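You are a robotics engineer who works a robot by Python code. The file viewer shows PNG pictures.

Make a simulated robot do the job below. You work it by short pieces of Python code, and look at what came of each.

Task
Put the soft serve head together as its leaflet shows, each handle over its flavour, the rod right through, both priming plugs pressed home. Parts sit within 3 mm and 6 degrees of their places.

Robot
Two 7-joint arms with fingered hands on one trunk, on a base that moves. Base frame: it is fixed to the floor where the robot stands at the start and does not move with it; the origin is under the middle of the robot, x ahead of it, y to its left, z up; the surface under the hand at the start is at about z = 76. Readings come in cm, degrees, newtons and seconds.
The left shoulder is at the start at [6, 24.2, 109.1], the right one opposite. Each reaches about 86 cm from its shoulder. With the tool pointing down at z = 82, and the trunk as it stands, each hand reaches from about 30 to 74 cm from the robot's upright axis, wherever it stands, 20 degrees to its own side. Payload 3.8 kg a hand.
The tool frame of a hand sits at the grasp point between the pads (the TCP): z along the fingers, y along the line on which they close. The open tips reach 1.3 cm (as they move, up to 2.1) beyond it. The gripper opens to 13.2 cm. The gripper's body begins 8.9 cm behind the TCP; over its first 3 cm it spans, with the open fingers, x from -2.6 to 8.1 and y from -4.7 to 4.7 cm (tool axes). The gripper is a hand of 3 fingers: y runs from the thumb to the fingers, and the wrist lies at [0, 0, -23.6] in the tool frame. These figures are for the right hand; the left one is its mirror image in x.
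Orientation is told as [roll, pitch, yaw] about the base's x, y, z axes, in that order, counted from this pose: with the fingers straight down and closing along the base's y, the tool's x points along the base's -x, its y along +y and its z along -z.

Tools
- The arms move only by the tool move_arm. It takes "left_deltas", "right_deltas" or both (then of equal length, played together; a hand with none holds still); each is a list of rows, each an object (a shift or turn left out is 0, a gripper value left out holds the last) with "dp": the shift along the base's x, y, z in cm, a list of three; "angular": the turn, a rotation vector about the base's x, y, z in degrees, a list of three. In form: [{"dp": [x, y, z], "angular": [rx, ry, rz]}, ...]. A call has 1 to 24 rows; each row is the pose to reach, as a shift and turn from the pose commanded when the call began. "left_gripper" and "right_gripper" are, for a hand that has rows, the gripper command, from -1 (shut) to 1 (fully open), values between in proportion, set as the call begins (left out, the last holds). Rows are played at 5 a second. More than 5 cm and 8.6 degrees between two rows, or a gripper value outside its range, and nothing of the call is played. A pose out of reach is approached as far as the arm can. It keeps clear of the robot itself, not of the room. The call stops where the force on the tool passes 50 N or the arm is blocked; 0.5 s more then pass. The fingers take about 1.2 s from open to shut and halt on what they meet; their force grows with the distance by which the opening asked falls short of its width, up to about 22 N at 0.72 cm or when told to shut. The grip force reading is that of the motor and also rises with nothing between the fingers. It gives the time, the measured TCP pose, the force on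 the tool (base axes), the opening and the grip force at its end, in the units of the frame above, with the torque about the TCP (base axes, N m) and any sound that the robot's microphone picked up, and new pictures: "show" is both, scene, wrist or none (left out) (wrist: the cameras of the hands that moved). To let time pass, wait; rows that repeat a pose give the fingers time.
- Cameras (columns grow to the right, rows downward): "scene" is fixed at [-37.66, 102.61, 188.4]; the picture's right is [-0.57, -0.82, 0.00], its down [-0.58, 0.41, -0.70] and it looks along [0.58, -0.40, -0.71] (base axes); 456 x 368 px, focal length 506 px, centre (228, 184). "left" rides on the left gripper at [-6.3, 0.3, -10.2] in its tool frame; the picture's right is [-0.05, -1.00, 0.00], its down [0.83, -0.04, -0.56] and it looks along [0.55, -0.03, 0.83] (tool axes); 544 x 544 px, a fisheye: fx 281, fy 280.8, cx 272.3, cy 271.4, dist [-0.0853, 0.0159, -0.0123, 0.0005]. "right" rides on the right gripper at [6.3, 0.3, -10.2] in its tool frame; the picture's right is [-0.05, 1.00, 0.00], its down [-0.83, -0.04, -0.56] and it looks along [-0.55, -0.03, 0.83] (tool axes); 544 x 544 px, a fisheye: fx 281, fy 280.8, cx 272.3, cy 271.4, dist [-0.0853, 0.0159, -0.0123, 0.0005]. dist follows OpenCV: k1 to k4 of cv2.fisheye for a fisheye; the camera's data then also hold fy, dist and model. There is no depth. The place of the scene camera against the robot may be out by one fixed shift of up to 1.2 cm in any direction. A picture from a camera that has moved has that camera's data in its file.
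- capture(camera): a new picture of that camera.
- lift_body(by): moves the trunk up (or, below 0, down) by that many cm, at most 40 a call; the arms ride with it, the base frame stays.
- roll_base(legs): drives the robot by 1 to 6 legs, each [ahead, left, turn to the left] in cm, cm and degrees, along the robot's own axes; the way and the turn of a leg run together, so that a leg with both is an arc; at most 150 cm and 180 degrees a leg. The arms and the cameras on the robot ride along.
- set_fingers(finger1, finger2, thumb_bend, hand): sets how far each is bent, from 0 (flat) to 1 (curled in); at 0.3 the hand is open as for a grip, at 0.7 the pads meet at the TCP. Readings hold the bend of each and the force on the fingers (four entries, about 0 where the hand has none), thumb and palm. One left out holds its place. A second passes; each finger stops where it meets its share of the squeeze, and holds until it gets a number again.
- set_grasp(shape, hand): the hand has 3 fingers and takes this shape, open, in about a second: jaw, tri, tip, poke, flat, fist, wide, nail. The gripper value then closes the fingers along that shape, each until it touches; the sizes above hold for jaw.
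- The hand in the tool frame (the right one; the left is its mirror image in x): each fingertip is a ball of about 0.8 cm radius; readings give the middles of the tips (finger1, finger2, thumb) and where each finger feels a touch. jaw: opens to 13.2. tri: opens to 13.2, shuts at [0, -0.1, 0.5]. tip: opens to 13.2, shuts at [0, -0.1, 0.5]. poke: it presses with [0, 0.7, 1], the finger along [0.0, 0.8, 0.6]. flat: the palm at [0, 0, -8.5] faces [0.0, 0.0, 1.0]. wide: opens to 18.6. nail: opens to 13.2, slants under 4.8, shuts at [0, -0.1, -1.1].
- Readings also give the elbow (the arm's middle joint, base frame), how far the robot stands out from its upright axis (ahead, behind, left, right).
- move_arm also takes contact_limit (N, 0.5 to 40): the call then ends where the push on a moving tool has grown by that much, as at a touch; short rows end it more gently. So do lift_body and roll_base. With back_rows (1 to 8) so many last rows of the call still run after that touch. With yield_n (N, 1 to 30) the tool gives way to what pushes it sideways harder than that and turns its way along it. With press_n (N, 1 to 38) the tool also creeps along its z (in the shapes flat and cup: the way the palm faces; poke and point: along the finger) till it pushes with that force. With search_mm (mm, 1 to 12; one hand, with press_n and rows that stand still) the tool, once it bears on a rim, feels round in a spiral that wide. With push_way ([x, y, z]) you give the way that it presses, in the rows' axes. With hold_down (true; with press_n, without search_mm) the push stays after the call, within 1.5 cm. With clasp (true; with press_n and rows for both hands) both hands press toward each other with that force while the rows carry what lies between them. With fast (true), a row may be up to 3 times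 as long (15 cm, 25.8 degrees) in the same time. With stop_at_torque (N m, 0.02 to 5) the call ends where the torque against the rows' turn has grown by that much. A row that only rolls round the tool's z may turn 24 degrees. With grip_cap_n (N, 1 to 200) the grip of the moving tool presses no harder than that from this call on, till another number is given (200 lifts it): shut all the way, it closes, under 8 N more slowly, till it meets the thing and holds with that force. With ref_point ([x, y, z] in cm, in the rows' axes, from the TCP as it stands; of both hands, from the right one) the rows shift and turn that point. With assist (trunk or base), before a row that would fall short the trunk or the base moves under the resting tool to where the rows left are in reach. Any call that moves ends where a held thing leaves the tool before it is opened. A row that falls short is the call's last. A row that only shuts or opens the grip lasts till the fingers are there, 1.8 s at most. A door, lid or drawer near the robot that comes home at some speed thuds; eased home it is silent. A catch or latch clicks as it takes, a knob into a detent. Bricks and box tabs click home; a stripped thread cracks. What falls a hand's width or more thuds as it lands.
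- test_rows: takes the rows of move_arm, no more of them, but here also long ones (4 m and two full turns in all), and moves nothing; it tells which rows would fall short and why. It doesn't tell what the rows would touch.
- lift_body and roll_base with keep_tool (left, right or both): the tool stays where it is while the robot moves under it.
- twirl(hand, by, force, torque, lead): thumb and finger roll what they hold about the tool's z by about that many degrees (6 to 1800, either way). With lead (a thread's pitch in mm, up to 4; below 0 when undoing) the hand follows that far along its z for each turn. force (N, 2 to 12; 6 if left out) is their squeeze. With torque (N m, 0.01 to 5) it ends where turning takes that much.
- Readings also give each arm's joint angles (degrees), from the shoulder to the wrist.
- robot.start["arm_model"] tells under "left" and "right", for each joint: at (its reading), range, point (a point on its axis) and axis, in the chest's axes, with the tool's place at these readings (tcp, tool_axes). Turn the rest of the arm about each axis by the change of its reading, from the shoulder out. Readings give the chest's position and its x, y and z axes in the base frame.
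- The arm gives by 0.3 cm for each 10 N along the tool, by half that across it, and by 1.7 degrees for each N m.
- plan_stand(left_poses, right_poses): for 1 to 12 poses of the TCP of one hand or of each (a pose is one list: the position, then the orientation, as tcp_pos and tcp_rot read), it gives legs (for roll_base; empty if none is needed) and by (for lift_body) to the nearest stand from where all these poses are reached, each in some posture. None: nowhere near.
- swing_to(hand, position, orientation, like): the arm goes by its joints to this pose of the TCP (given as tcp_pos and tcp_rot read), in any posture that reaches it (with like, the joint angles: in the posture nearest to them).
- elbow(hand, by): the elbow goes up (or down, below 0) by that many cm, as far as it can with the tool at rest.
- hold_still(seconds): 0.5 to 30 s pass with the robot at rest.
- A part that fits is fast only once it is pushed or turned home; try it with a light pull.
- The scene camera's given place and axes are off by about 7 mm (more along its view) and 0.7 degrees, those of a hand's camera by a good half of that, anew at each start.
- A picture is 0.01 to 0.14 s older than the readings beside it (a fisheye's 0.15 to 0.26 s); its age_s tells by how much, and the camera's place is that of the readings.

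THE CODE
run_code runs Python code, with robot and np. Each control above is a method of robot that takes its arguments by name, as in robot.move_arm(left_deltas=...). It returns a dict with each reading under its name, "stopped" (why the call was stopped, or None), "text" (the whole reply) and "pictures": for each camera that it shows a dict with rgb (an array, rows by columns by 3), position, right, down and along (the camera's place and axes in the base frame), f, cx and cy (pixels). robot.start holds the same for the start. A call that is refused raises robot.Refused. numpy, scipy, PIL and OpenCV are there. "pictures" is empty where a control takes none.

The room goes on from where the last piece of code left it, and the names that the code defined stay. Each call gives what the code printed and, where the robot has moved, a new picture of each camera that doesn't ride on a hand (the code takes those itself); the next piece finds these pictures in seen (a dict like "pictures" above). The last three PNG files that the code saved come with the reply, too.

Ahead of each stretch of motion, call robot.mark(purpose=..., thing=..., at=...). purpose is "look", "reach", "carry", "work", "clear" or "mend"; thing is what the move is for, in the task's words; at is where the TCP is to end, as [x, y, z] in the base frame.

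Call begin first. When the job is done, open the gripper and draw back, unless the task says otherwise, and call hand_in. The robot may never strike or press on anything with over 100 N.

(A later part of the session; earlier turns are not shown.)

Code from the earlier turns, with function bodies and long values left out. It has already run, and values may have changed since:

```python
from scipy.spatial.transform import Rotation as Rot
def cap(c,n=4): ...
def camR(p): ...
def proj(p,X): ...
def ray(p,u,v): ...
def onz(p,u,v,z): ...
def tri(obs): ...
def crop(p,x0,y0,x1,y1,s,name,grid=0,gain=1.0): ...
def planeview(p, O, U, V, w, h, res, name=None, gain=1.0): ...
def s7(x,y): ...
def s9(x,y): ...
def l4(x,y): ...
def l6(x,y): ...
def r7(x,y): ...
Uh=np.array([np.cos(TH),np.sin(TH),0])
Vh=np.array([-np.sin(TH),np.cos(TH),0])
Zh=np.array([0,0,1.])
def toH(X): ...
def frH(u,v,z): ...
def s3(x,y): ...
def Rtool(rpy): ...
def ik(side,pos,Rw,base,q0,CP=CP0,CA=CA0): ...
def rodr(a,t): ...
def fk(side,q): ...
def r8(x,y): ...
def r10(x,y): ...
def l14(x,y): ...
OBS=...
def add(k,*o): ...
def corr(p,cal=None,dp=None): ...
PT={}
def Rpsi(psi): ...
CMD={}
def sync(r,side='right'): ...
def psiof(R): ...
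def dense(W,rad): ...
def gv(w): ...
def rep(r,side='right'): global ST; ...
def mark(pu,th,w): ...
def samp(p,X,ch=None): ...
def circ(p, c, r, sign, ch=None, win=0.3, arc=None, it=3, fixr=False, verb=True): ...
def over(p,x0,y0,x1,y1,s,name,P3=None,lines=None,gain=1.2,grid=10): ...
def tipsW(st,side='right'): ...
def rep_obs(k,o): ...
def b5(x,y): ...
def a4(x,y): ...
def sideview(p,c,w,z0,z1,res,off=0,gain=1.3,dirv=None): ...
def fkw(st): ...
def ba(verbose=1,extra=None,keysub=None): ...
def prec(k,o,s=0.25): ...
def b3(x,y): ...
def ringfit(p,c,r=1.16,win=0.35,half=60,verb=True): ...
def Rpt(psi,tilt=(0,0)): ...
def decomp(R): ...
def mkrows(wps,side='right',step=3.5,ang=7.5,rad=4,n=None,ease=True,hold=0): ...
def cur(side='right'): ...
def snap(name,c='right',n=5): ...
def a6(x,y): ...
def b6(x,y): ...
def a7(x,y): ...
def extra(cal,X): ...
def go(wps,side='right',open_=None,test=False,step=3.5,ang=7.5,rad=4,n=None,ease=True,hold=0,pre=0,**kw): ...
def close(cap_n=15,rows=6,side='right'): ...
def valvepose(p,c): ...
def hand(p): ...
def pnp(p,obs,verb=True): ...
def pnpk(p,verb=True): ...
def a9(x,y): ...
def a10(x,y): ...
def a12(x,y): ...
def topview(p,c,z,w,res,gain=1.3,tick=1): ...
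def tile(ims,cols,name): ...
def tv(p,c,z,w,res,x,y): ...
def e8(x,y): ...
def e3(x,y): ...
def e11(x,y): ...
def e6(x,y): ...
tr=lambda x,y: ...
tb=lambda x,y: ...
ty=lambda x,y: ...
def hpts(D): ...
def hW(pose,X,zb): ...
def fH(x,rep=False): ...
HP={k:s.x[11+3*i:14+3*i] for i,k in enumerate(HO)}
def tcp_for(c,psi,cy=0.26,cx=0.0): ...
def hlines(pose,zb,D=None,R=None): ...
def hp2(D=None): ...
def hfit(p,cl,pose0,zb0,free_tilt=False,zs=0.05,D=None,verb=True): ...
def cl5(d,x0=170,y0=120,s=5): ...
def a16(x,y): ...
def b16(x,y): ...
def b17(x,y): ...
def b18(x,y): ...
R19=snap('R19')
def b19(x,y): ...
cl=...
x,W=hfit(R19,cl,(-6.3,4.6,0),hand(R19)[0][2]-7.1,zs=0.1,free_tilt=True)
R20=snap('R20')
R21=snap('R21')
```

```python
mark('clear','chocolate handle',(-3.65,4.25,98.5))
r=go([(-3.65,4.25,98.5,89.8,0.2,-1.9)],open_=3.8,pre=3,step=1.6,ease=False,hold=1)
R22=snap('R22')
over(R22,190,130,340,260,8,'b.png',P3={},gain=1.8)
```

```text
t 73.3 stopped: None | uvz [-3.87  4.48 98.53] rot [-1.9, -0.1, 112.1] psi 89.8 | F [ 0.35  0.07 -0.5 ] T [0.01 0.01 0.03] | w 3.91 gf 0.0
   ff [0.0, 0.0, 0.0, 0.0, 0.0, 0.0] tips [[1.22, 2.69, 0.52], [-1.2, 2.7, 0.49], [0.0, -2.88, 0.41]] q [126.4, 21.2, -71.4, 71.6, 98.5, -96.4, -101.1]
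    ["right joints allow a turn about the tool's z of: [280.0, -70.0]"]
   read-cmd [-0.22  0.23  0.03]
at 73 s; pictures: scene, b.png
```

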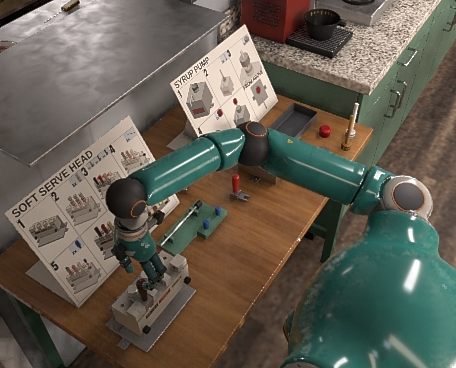

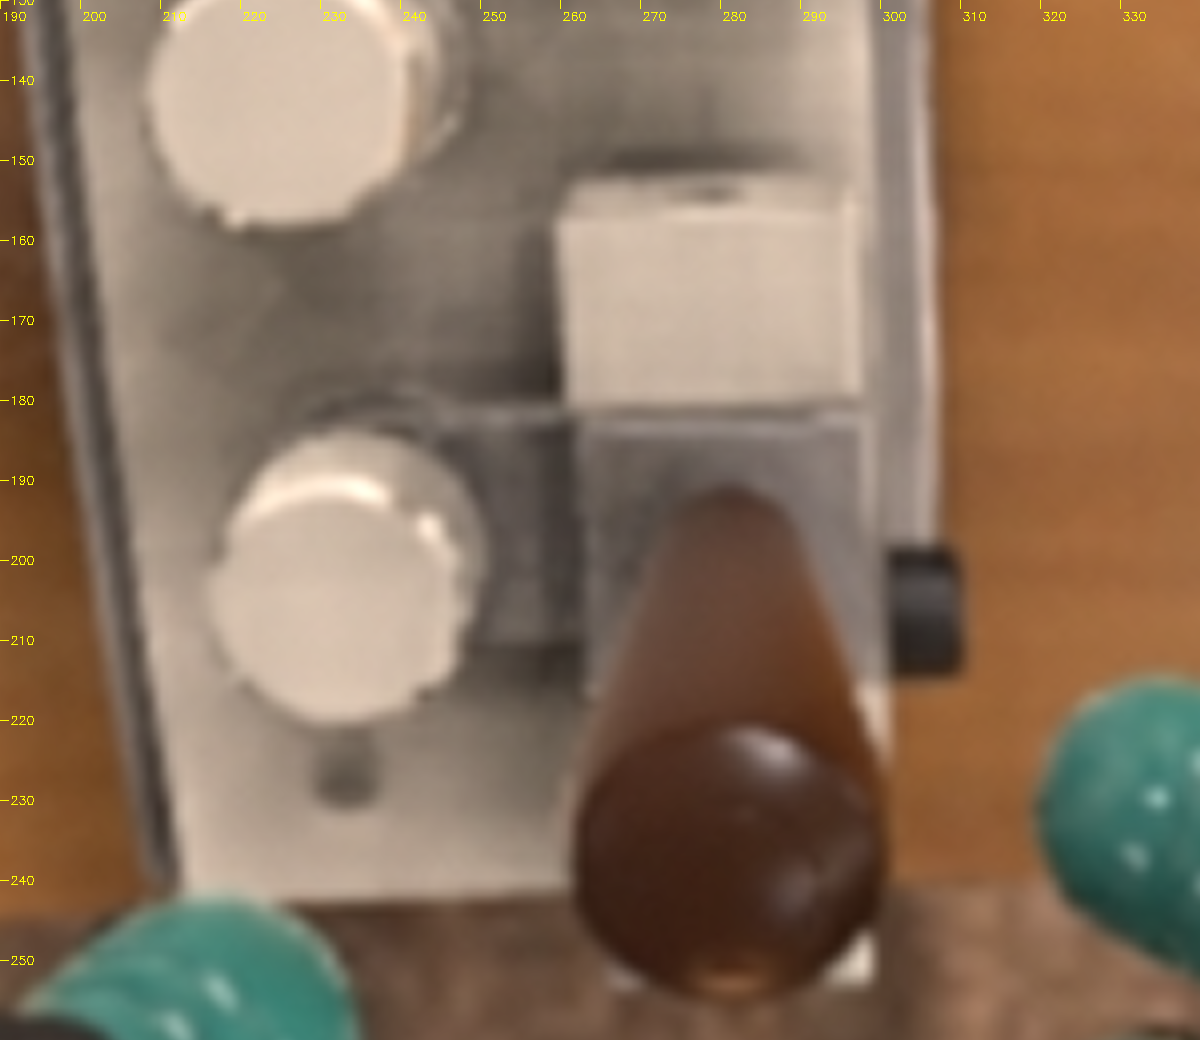

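```python
ps=HP['red'][2]+90-360; c=tcp_for(HP['red'][:2]+[0.03,0.0],ps)
w=(c[0],c[1],83.5,ps)
mark('reach','strawberry handle',w)
wps=[(-3.3,0,99.5,75),(c[0],c[1],90.5,ps+4),(c[0],c[1],87,ps)]
go(wps+[w],test=True,rad=[2,3,1],step=4,ang=8.3,ease=False)
rows,_,_=mkrows(wps+[w],'right',4.2,8.3,[2,3,1],None,False,0); print(len(rows), max(np.degrees(np.linalg.norm((Rot.from_rotvec(np.radians(a['angular']))*Rot.from_rotvec(np.radians(b['angular'])).inv()).as_rotvec())) for a,b in zip(rows[1:],rows[:-1])))
r=go(wps+[w],open_=4.4,rad=[2,3,1],step=4.2,ang=8.3,ease=False,n=24)
r=robot.hold_still(seconds=0.5); rep(r)
R23=snap('R23')
over(R23,170,120,380,330,5,'b.png',P3={},gain=1.6)
```

```text
22 every row is in reach
right fingertips at the last pose, as now bent (base frame): [[48.8, 43.3, 83.1], [50.0, 41.2, 83.1], [44.7, 39.4, 83.2]]
22 8.175277199960144
t 78.6 stopped: None | uvz [  2.4  -43.19  83.47] rot [-0.1, -0.1, -59.1] psi -81.4 | F [0.06 0.41 0.2 ] T [-0.    0.04 -0.02] | w 4.48 gf 0.1
   ff [0.0, 0.0, 0.1, 0.0, 0.0, 0.1] tips [[1.14, 2.97, 0.5], [-1.15, 3.04, 0.52], [-0.03, -3.13, 0.43]] q [99.5, 79.9, -82.7, 89.3, 97.4, -76.8, 22.6]
    ["right joints allow a turn about the tool's z of: [150.0, -190.0]"]
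   read-cmd [ 0.04  0.09 -0.03]
t 79.1 stopped: None | uvz [  2.38 -43.16  83.49] rot [0.0, -0.1, -59.1] psi -81.4 | F [-0.15 -0.37 -0.8 ] T [-0.   -0.01 -0.02] | w 4.48 gf 0.0
   ff [0.0, 0.0, 0.0, 0.1, 0.0, 0.1] tips [[1.14, 2.97, 0.5], [-1.15, 3.04, 0.52], [-0.03, -3.13, 0.43]] q [99.5, 79.9, -82.7, 89.4, 97.3, -76.8, 22.6]
at 79 s; pictures: scene, b.png
```

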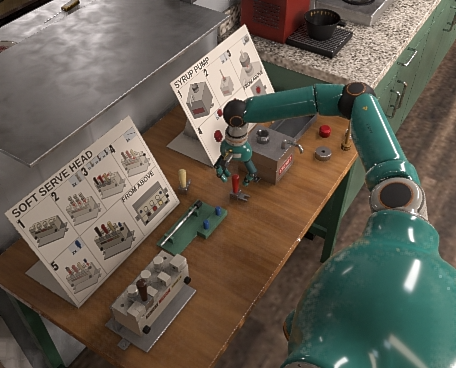

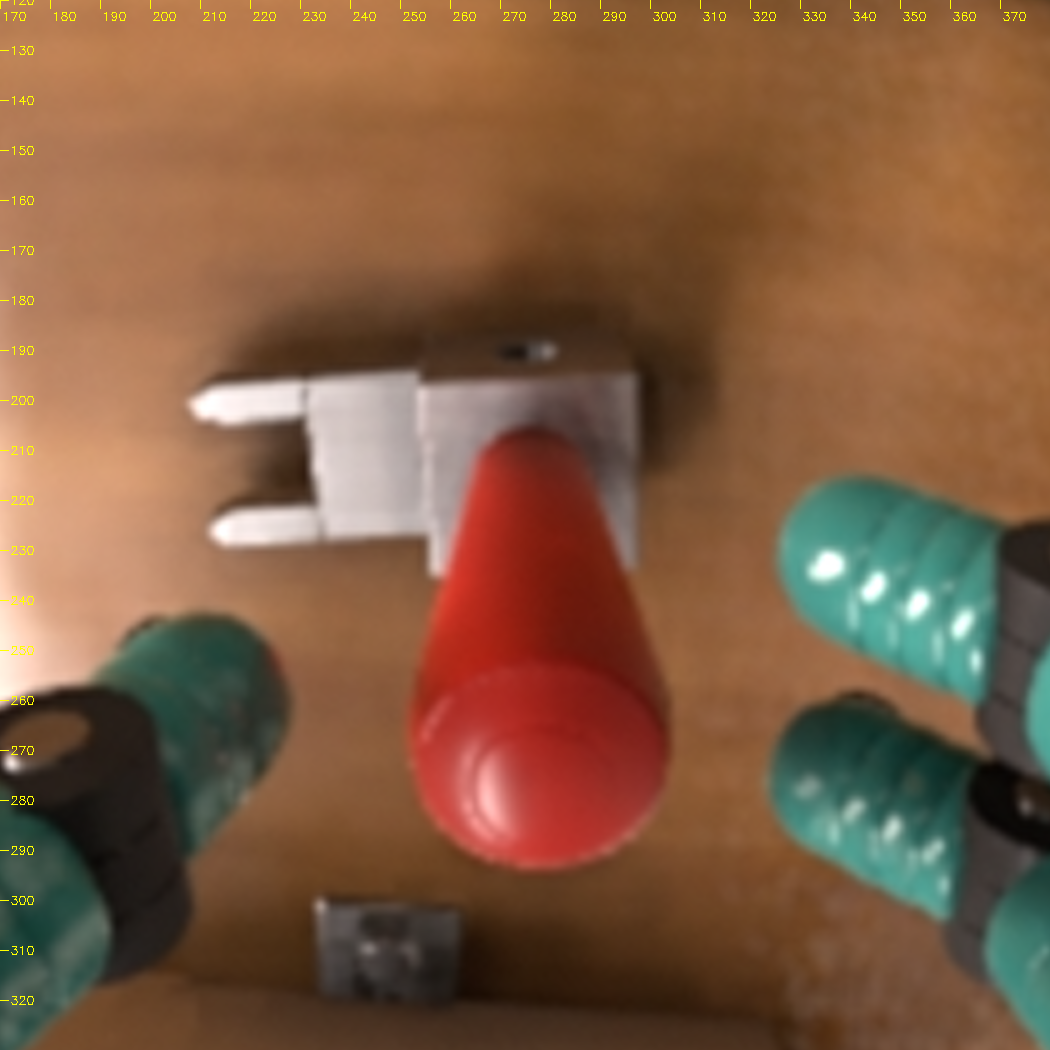

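```python
cl=cl5({'BR':(418,383),'FR':(638,373),'hR':(527,351),'sR':(307,421),'sL':(315,507),'tR':(187,405),'tL':(208,532),'K':(541,765),'BL':(430,577),'FL':(637,569)})
x,W=hfit(R23,cl,HP['red'],hand(R23)[0][2]-7.3,zs=0.1)
x,W=hfit(R23,cl,HP['red'],hand(R23)[0][2]-7.3,zs=1,free_tilt=True)
def trim_close(p,W,aim=(-0.02,0.24),z=None,lim=0.4):
    h,R=hand(p); g=R.T@(W((0,0,6.7))-h); d=R@np.array([g[0]-aim[0],g[1]-aim[1],0]); d=np.array([d@Uh,d@Vh]); print('trim',d)
    assert np.linalg.norm(d)<lim
    k=cur(); return go([(k[0]+d[0],k[1]+d[1],k[2] if z is None else z,k[3])],open_=0,n=1,ease=False,hold=7,grip_cap_n=15)
r=trim_close(R23,W)
R24=snap('R24')
over(R24,170,120,380,330,5,'b.png',P3={},gain=1.6)
```

```text
res {'BR': [-0.2, 0.3], 'FR': [-0.7, 0.3], 'hR': [-0.5, 0.1], 'sR': [-0.3, -0.7], 'sL': [0.1, -0.9], 'tR': [0.3, -0.3], 'tL': [0.1, 0.3], 'K': [0.2, -0.3], 'BL': [0.7, 0.4], 'FL': [0.1, 0.2]}
base [  2.58 -43.16  76.39] yaw 188.9 tilt [ 0. -0.] | grip pt in hand [0.08 0.13 0.49] base in hand [0.1  0.13 7.19] yaw-psi 270.2 hand [  2.46 -43.26  83.58]
res {'BR': [-0.2, 0.2], 'FR': [-0.5, 0.2], 'hR': [-0.4, -0.1], 'sR': [-0.3, -0.7], 'sL': [0.1, -0.9], 'tR': [0.2, -0.3], 'tL': [-0.0, 0.4], 'K': [0.1, -0.1], 'BL': [0.7, 0.5], 'FL': [0.3, 0.3]}
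base [  2.58 -43.13  76.47] yaw 188.9 tilt [-0.08 -0.16] | grip pt in hand [0.12 0.13 0.41] base in hand [0.13 0.14 7.11] yaw-psi 270.3 hand [  2.46 -43.26  83.58]
trim [-0.13  0.13]
t 81.1 stopped: None | uvz [  2.32 -43.04  83.55] rot [0.0, -0.1, -59.1] psi -81.4 | F [ 0.13 -0.48  0.3 ] T [ 0.01 -0.01  0.  ] | w 1.34 gf 14.8
   ff [5.4, 6.7, 0.1, 0.0, 11.7, 0.0] tips [[1.23, 1.13, 0.44], [-1.25, 1.72, 0.46], [-0.02, -1.53, 0.28]] q [99.5, 80.0, -82.7, 89.8, 97.2, -76.7, 23.0]
    ["right joints allow a turn about the tool's z of: [150.0, -190.0]"]
   read-cmd [0.09 0.12 0.05]
   touch [[0.7, 0.91, 0.37], [-0.82, 1.24, 0.38], [-0.13, -0.85, 0.34]]
at 81 s; pictures: scene, b.png
```

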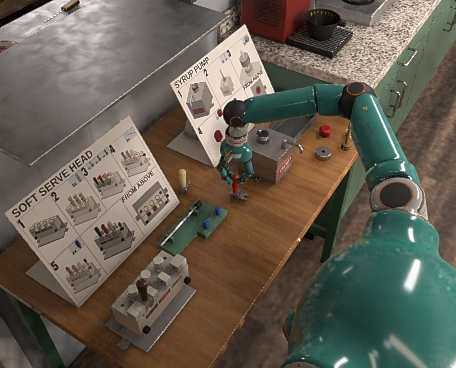

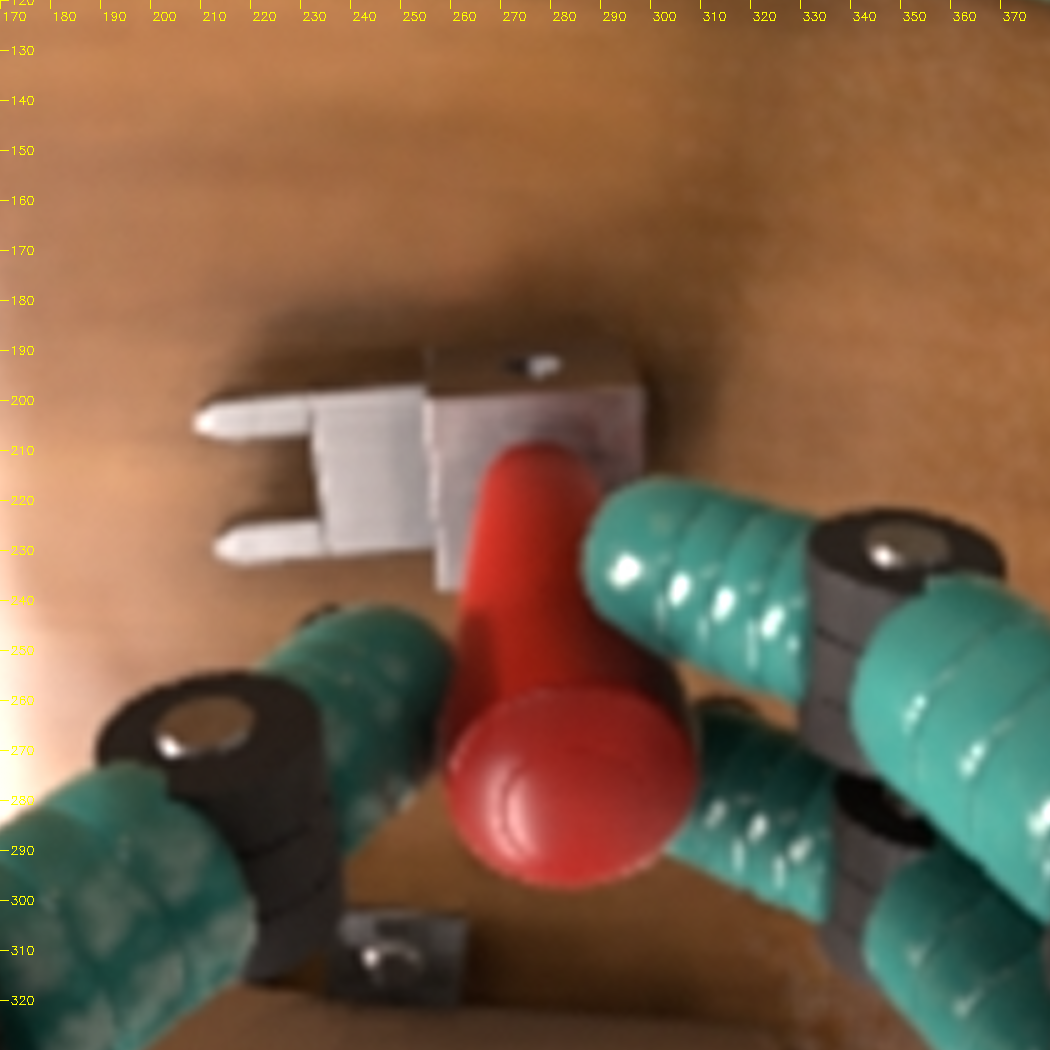

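```python
cl=cl5({'BR':(425,399),'FR':(645,386),'hR':(532,365),'sR':(312,434),'sL':(322,520),'tR':(192,422),'tL':(214,548),'K':(570,786),'BL':(437,591)})
x,W=hfit(R24,cl,HP['red'],hand(R24)[0][2]-7.1,zs=0.1,free_tilt=True)
def inhand(p,W):
    h,R=hand(p); o=W((0,0,0)); Rh=np.stack([W(e)-o for e in np.eye(3)],1); return R.T@(o-h),R.T@Rh
HOFF=np.array([0.14,0.16,0.08])
RH=np.stack([Uh,Vh,Zh],1)
def place_pose(ih,base,psi0=90):
    t,Rr=ih; R=RH@Rr.T; ps,tl=decomp(R); ps+=360*round((psi0-ps)/360)
    pos=np.array(base)-RH.T@(R@t)-HOFF; return (pos[0],pos[1],pos[2],ps,tl[0],tl[1])
IH=inhand(R24,W)
w=place_pose(IH,(-6.9,0.06,88.0)); print(np.array(w))
k=cur()
w1=(-11,w[1]-0.0,w[2]+0.2)+w[3:]
wps=[(k[0],k[1],88,k[3]+3),(-11,-20,95,40),(-12,-4,w[2]+0.3)+w[3:]]
mark('carry','strawberry handle',place_pose(IH,(-3.74,0.06,87.74)))
wps=[(k[0],k[1],89,k[3]+5),(-12,-14,95.3,70)]
r=go(wps,rad=[3],step=4,ang=8,ease=False)
r=go([(-12,w[1]-0.3,w[2]+0.1)+w[3:],w],rad=[2.5],step=2.2,ang=6,hold=2)
R25=snap('R25')
over(R25,150,100,350,300,6,'b.png',P3={},gain=1.8)
```

```text
res {'BR': [0.1, 0.1], 'FR': [-0.4, 0.3], 'hR': [-0.2, -0.2], 'sR': [-0.1, -0.2], 'sL': [-0.0, -0.5], 'tR': [0.2, -0.4], 'tL': [-0.1, 0.4], 'K': [0.0, -0.0], 'BL': [1.1, 0.6]}
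base [  2.61 -42.94  76.56] yaw 189.2 tilt [0.05 1.15] | grip pt in hand [-0.07  0.32  0.38] base in hand [-0.04  0.19  7.08] yaw-psi 270.5 hand [  2.42 -42.92  83.64]
[-6.71 -0.18 95.   89.46  0.3   1.15]
t 85.6 stopped: None | uvz [-11.79 -13.65  95.35] rot [0.0, 0.2, 92.3] psi 70.0 | F [ 0.43  0.26 -1.3 ] T [ 0.03 -0.03  0.02] | w 1.33 gf 15.0
   ff [6.1, 8.2, 0.0, 0.0, 13.0, 0.0] tips [[1.23, 1.13, 0.44], [-1.12, 1.6, 0.41], [-0.02, -1.53, 0.28]] q [116.3, 55.1, -70.5, 117.9, 103.1, -92.0, -70.7]
    ["right joints allow a turn about the tool's z of: [250.0, -100.0]"]
   read-cmd [0.21 0.35 0.05]
   touch [[0.72, 0.95, 0.41], [-0.91, 1.27, 0.4], [-0.13, -0.79, 0.4]]
t 88.4 stopped: None | uvz [-6.68  0.04 95.05] rot [1.2, -0.3, 111.5] psi 89.2 | F [ 0.17  0.15 -0.7 ] T [-0.01  0.03 -0.01] | w 1.28 gf 15.0
   ff [5.9, 8.3, 0.0, 0.0, 12.6, 0.0] tips [[1.23, 1.13, 0.44], [-1.12, 1.6, 0.41], [0.11, -1.4, 0.41]] q [121.0, 29.8, -72.7, 87.3, 100.2, -93.4, -94.9]
    ["right joints allow a turn about the tool's z of: [300.0, -70.0]"]
   read-cmd [0.03 0.21 0.05]
   touch [[0.69, 0.86, 0.37], [-0.83, 1.17, 0.41], [-0.04, -0.75, 0.25]]
at 88 s; pictures: scene, b.png
```

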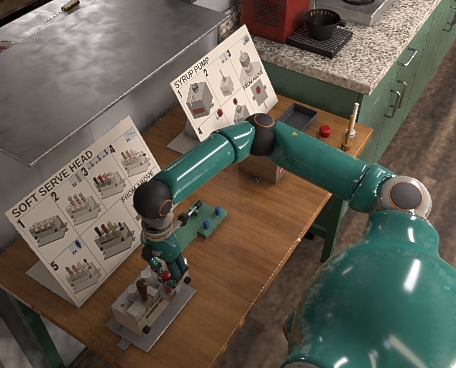

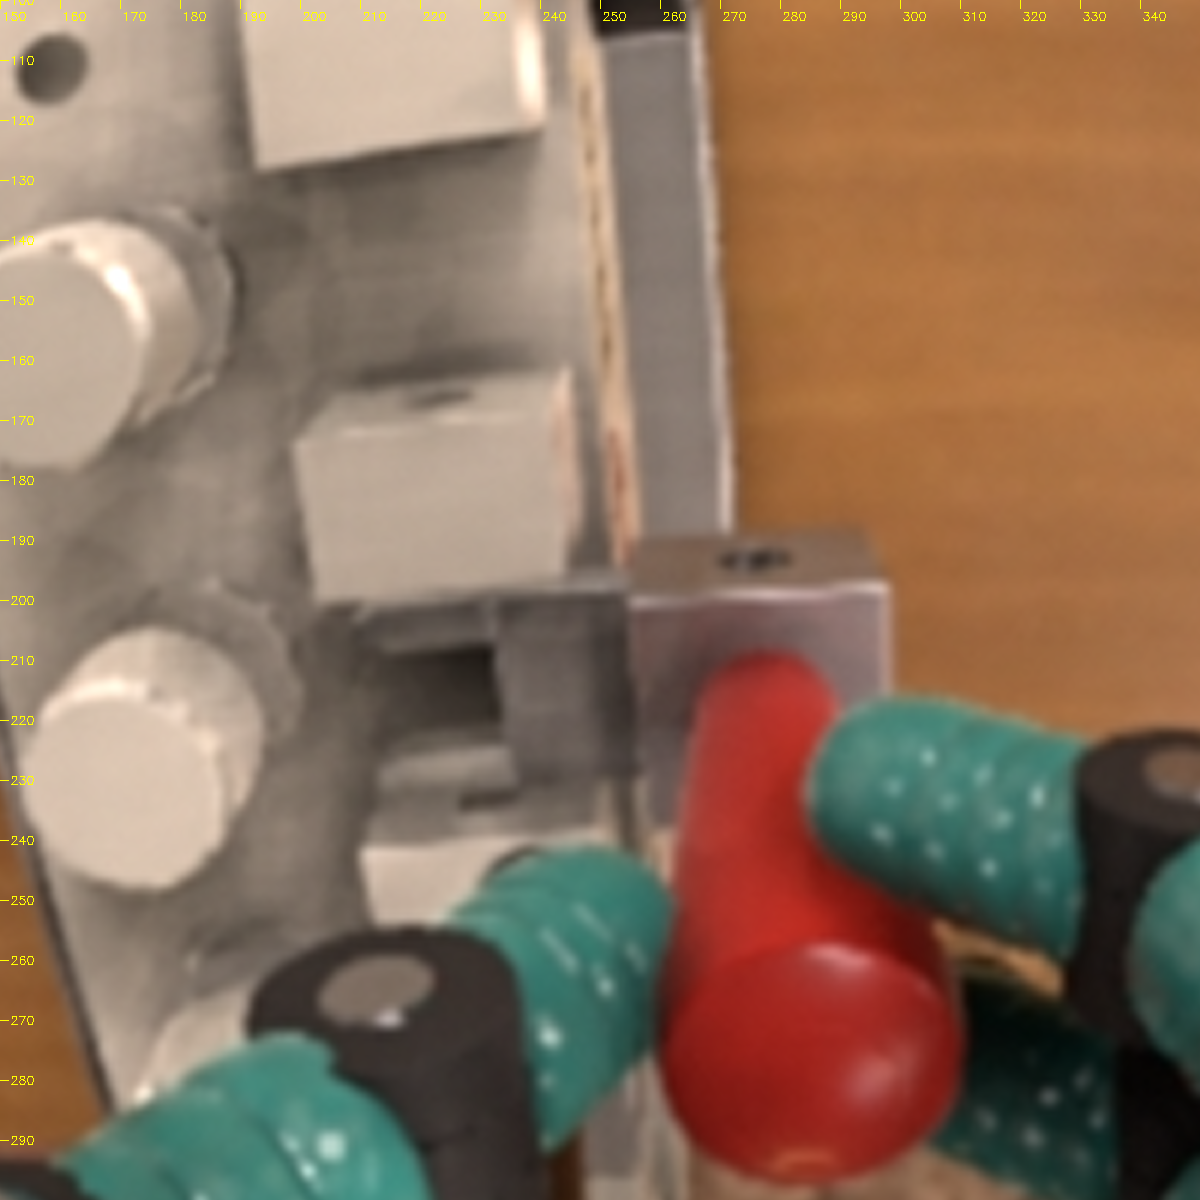

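```python
def b25(x,y): return (R25,150+x/6,100+y/6)
add('lug2_BR',b25(295,442)); add('lug2_BL',b25(315,603)); add('lug2_FL',b25(565,575)); add('lugR_BL',b25(258,171)); add('lugR_FL',b25(522,130)); add('lug1_BR',b25(361,849)); add('lug1_FR',b25(596,829))
prec('holeR',circ(R25,toH(PT['holeR']),0.42,-1,win=0.45),0.3)
pnpk(R25)
cl=cl5({'BR':(630,603),'FR':(888,586),'fr':(872,529),'hR':(754,559),'sR':(493,641),'sL':(508,748),'tL':(372,780),'K':(812,1062),'BL':(644,830)},150,100,6)
x,W=hfit(R25,cl,(-6.9,0,0),hand(R25)[0][2]-7.08,zs=0.1,free_tilt=True)
print({n:toH(W(X)) for n,X in hp2().items() if n in('BR','BL','br','bl')})
tile([topview(R25,(-5,0),90.0,8,110,2.0)],1,'a.png')
```

```text
R25 circle [ 0.24 -7.77 87.74] r 0.437 px [158.56 111.49] mad 0.003
R25 pnp [-0.14  0.1   0.14 -0.07 -0.03  0.03] res [0.2 0.6 0.7 0.2 0.3 0.8 0.1 0.6] hand [-6.54  0.06 95.15] (np.float64(89.18274804620891), array([0.35, 1.24])) hand-cmd [0.17 0.23 0.16]
res {'BR': [0.0, -0.3], 'FR': [0.5, 0.3], 'fr': [-0.8, -0.3], 'hR': [0.3, 0.1], 'sR': [-0.2, 0.0], 'sL': [-0.8, -0.9], 'tL': [0.2, 0.2], 'K': [-0.1, -0.1], 'BL': [0.8, 0.8]}
base [-6.84  0.19 88.05] yaw -0.8 tilt [ 0.26 -0.54] | grip pt in hand [-0.09  0.36  0.42] base in hand [-0.09  0.15  7.11] yaw-psi -90.0 hand [-6.54  0.06 95.15]
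{'BL': array([-5.57,  1.45, 90.17]), 'BR': array([-5.61, -1.13, 90.16]), 'br': array([-5.59, -1.12, 88.05]), 'bl': array([-5.55,  1.46, 88.06])}
at 88 s; pictures: a.png
```

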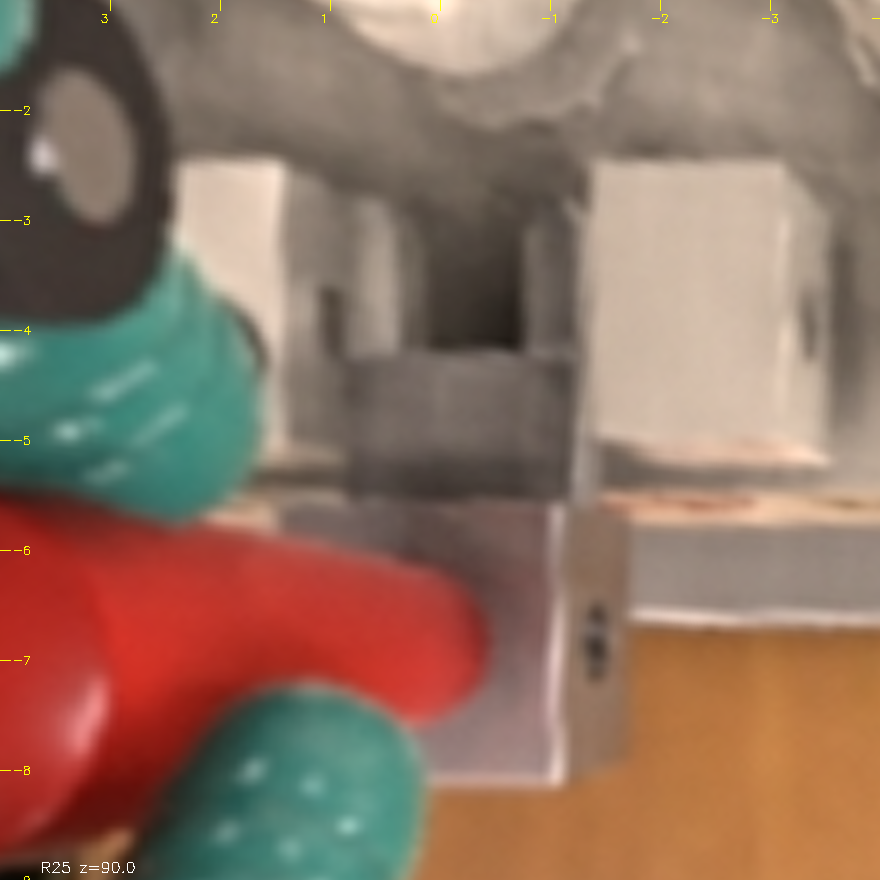

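```python
k=cur(); o=(k[3]+0.65,k[4]-0.15,k[5]+0.4)
r=go([(k[0]+0.1,k[1]-0.14,k[2]-0.08)+o,(k[0]+3.0,k[1]-0.14,k[2]-0.12)+o],step=0.3,ang=0.8,rad=0.02,contact_limit=3,hold=2)
R26=snap('R26')
over(R26,190,150,330,260,8,'b.png',P3={},gain=1.8)
```

```text
t 90.5 stopped: stopped in row 8 (right hand): the force on the tool changed by as much as was asked; the commanded pose now lies on the row's line, as far along as the tool got | uvz [-5.45 -0.09 95.04] rot [1.5, 0.1, 112.4] psi 90.1 | F [-0.19 -1.    0.4 ] T [ 0.   -0.04  0.01] | w 1.28 gf 14.7
   ff [6.3, 10.2, 0.1, 0.0, 13.8, 0.0] tips [[1.24, 1.08, 0.52], [-1.16, 1.55, 0.34], [0.11, -1.4, 0.41]] q [120.8, 29.0, -72.6, 83.9, 99.9, -94.2, -98.5]
    ["right joints allow a turn about the tool's z of: [300.0, -70.0]", "stopped in row 8 (right hand): the force on the tool changed by as much as was asked; the commanded pose now lies on the row's line, as far along as the tool got"]
   cmd now [-5.48 -0.32 94.9  90.11  0.15  1.55]
   touch [[0.72, 0.79, 0.47], [-0.86, 1.09, 0.4], [-0.07, -0.75, 0.32]]
at 91 s; pictures: scene, b.png
```

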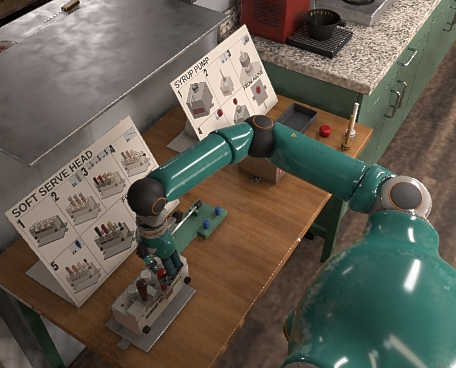

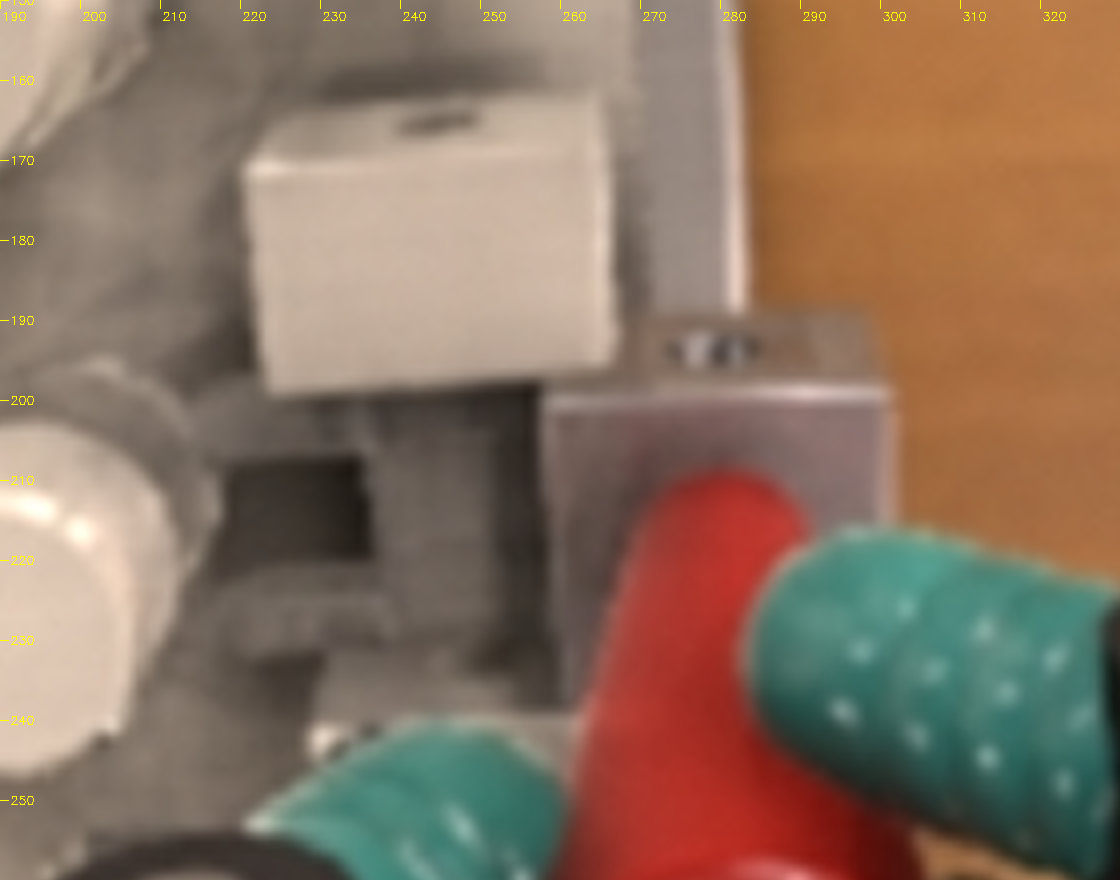

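```python
k=cur(); o=tuple(k[3:]); o=(o[0]-0.2,o[1],o[2]-0.7)
r=go([(k[0]+0.05,k[1]-0.08,k[2]+0.02)+o,(k[0]+1.75,k[1]-0.08,k[2]+0.0)+o],step=0.3,ang=0.8,rad=0.02,contact_limit=3.5,hold=2,ease=False)
R27=snap('R27')
over(R27,190,150,330,260,8,'b.png',P3={},gain=1.8)
```

```text
t 92.5 stopped: None | uvz [-3.71 -0.14 95.16] rot [1.0, 0.0, 112.2] psi 89.9 | F [-0.02 -0.32 -0.5 ] T [0.01 0.01 0.  ] | w 1.29 gf 15.6
   ff [6.2, 10.2, 0.0, 0.0, 13.6, 0.0] tips [[1.24, 1.08, 0.52], [-1.25, 1.59, 0.43], [0.11, -1.4, 0.41]] q [120.9, 28.3, -72.7, 80.2, 99.0, -94.5, -101.2]
    ["right joints allow a turn about the tool's z of: [280.0, -70.0]"]
   read-cmd [0.02 0.26 0.26]
   touch [[0.72, 0.76, 0.38], [-0.89, 1.04, 0.41], [-0.14, -0.78, 0.34]]
at 93 s; pictures: scene, b.png
```

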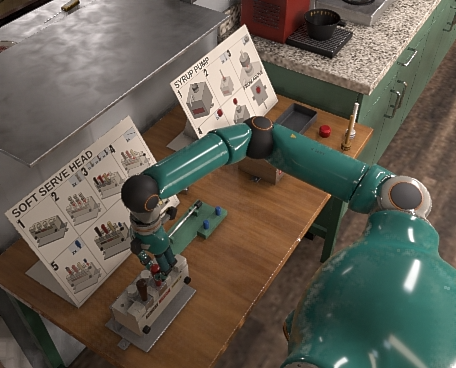

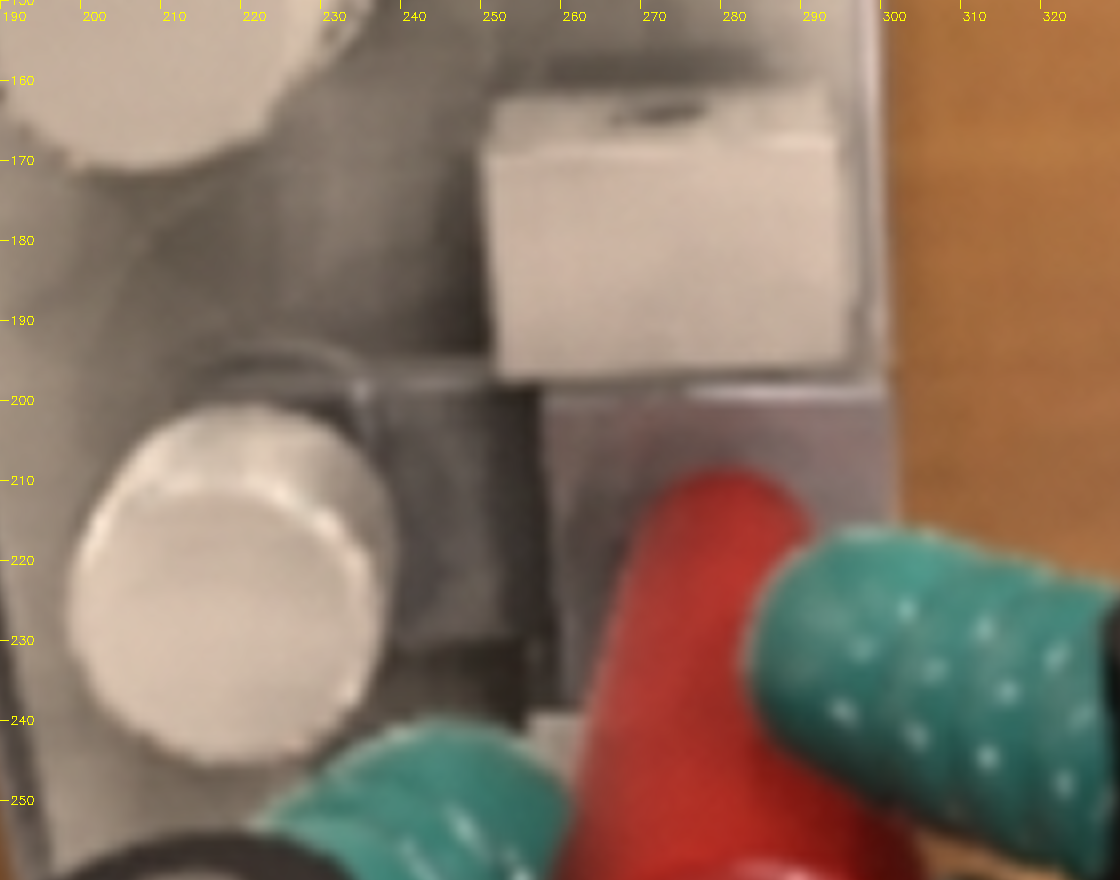

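```python
k=cur(); o=tuple(k[3:])
r=go([(k[0]+0.30,k[1]-0.03,k[2]-0.02)+o,(k[0]+0.30,k[1]-0.03,k[2]-0.45)+o],step=0.15,rad=0.03,ease=False,contact_limit=3,hold=2)
R28=snap('R28')
over(R28,190,150,330,260,8,'b.png',P3={},gain=1.8)
```

```text
t 93.8 stopped: stopped in row 4 (right hand): the force on the tool changed by as much as was asked; the commanded pose now lies on the row's line, as far along as the tool got | uvz [-3.48  0.   95.13] rot [1.0, -0.1, 112.2] psi 89.9 | F [ 0.09 -0.58 -0.3 ] T [-0.03 -0.01 -0.03] | w 1.29 gf 15.4
   ff [6.2, 10.4, 0.0, 0.0, 13.6, 0.0] tips [[1.24, 1.08, 0.52], [-1.25, 1.59, 0.43], [0.11, -1.4, 0.41]] q [120.8, 28.3, -72.6, 79.6, 98.8, -94.5, -101.8]
    ["right joints allow a turn about the tool's z of: [280.0, -70.0]", "stopped in row 4 (right hand): the force on the tool changed by as much as was asked; the commanded pose now lies on the row's line, as far along as the tool got"]
   cmd now [-3.56 -0.42 94.89 89.91  0.15  0.85]
   touch [[0.69, 0.73, 0.45], [-0.86, 1.07, 0.38], [-0.08, -0.84, 0.36]]
at 94 s; pictures: scene, b.png
```

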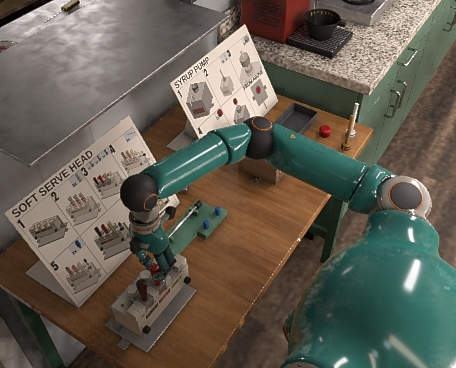

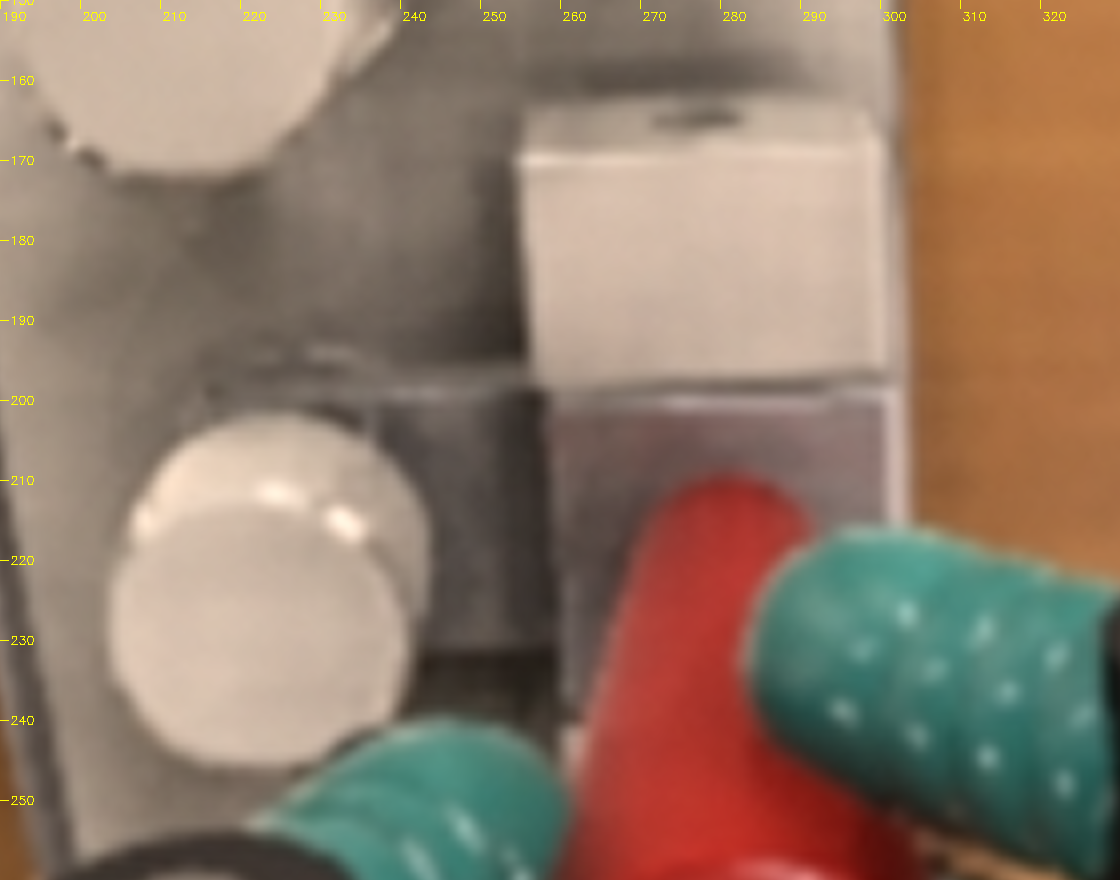

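```python
k=cur(); o=tuple(k[3:])
r=go([(k[0]+0.10,k[1],k[2]+0.03)+o],n=1,ease=False,hold=1)
R29=snap('R29'); a=over(R29,220,150,320,250,6,None,P3={},gain=1.8)
k=cur()
mark('clear','strawberry handle',(k[0],k[1],98.5))
r=go([(k[0],k[1],98.5)+o],open_=3.8,pre=3,step=1.6,ease=False,hold=1)
R30=snap('R30'); b=over(R30,220,140,320,290,6,None,P3={},gain=1.8)
tile([a,b],2,'b.png')
```

```text
t 94.3 stopped: None | uvz [-3.22 -0.24 95.08] rot [1.0, 0.0, 112.2] psi 89.9 | F [-0.65  0.27 -0.2 ] T [-0.01  0.01  0.01] | w 1.29 gf 14.9
   ff [6.3, 10.2, 0.0, 0.0, 13.6, 0.1] tips [[1.24, 1.08, 0.52], [-1.25, 1.59, 0.43], [0.11, -1.4, 0.41]] q [120.8, 28.3, -72.7, 79.4, 98.7, -94.6, -102.0]
    ["right joints allow a turn about the tool's z of: [280.0, -70.0]"]
   read-cmd [0.24 0.18 0.16]
   touch [[0.72, 0.78, 0.38], [-0.86, 1.07, 0.43], [-0.13, -0.86, 0.3]]
t 96.7 stopped: None | uvz [-3.11 -0.27 98.76] rot [0.9, -0.1, 112.2] psi 89.9 | F [-0.84  1.1   0.2 ] T [-0.01  0.02 -0.02] | w 3.93 gf 0.0
   ff [0.0, 0.0, 0.1, 0.0, 0.1, 0.1] tips [[1.13, 2.68, 0.46], [-1.13, 2.66, 0.54], [-0.1, -2.7, 0.4]] q [123.6, 28.5, -70.4, 77.0, 100.7, -98.1, -103.1]
    ["right joints allow a turn about the tool's z of: [300.0, -70.0]"]
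   read-cmd [0.36 0.14 0.26]
at 97 s; pictures: scene, b.png
```

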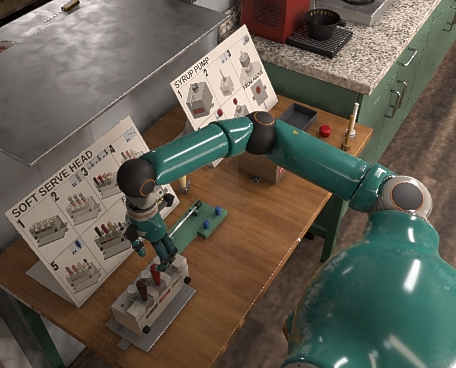

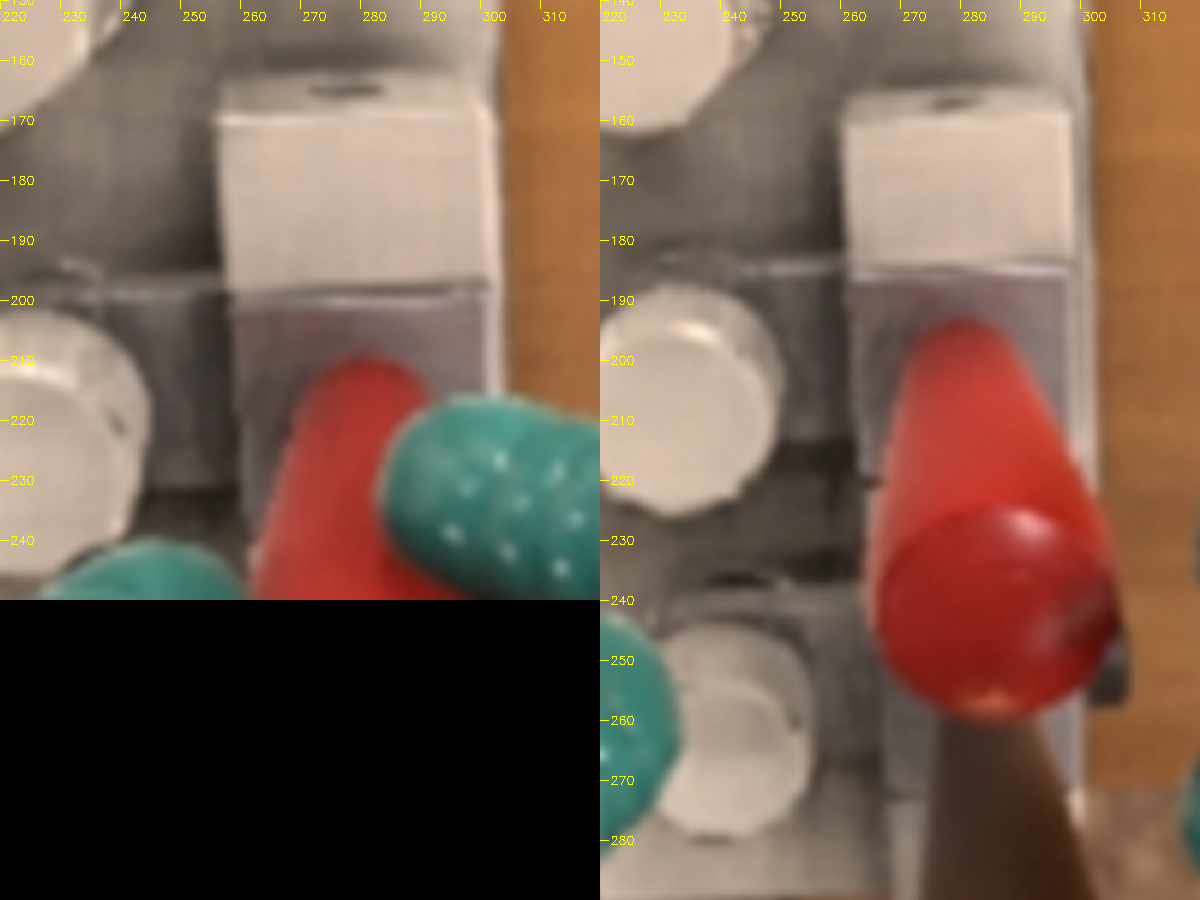

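```python
CMD['right']=(CMD['right'][0]+0.2*Uh+0.05*Vh+0.2*Zh,CMD['right'][1])
ps=HP['yel'][2]+90; c=tcp_for(HP['yel'][:2]+[0.0,-0.05],ps,cy=0.3,cx=0.1)
w=(c[0],c[1],83.5,ps)
mark('reach','vanilla handle',w)
wps=[(-2.5,-3,99.7,85),(c[0]-2.5,c[1]+0.5,92,ps),(c[0],c[1],88,ps),w]
go(wps,test=True,rad=[2,3,2],step=3.6)
r=go(wps,open_=4.2,rad=[2,3,2],step=3.6,hold=2)
R31=snap('R31')
over(R31,170,120,380,330,5,'b.png',P3={},gain=1.4)
```

```text
16 every row is in reach
right fingertips at the last pose, as now bent (base frame): [[55.5, 53.3, 83.0], [57.2, 54.9, 83.0], [60.2, 50.2, 83.1]]
t 100.4 stopped: None | uvz [ 16.97 -36.79  83.58] rot [-0.1, 0.0, 44.2] psi 21.9 | F [-0.13  0.48  0.3 ] T [ 0.    0.   -0.02] | w 4.3 gf 0.0
   ff [0.1, 0.0, 0.0, 0.1, 0.0, 0.0] tips [[1.19, 2.99, 0.45], [-1.19, 2.81, 0.54], [-0.02, -2.97, 0.39]] q [104.4, 42.6, -74.3, 30.0, 91.2, -86.3, -102.1]
    ["right joints allow a turn about the tool's z of: [270.0, -70.0]"]
   read-cmd [0.02 0.19 0.08]
at 100 s; pictures: scene, b.png
```

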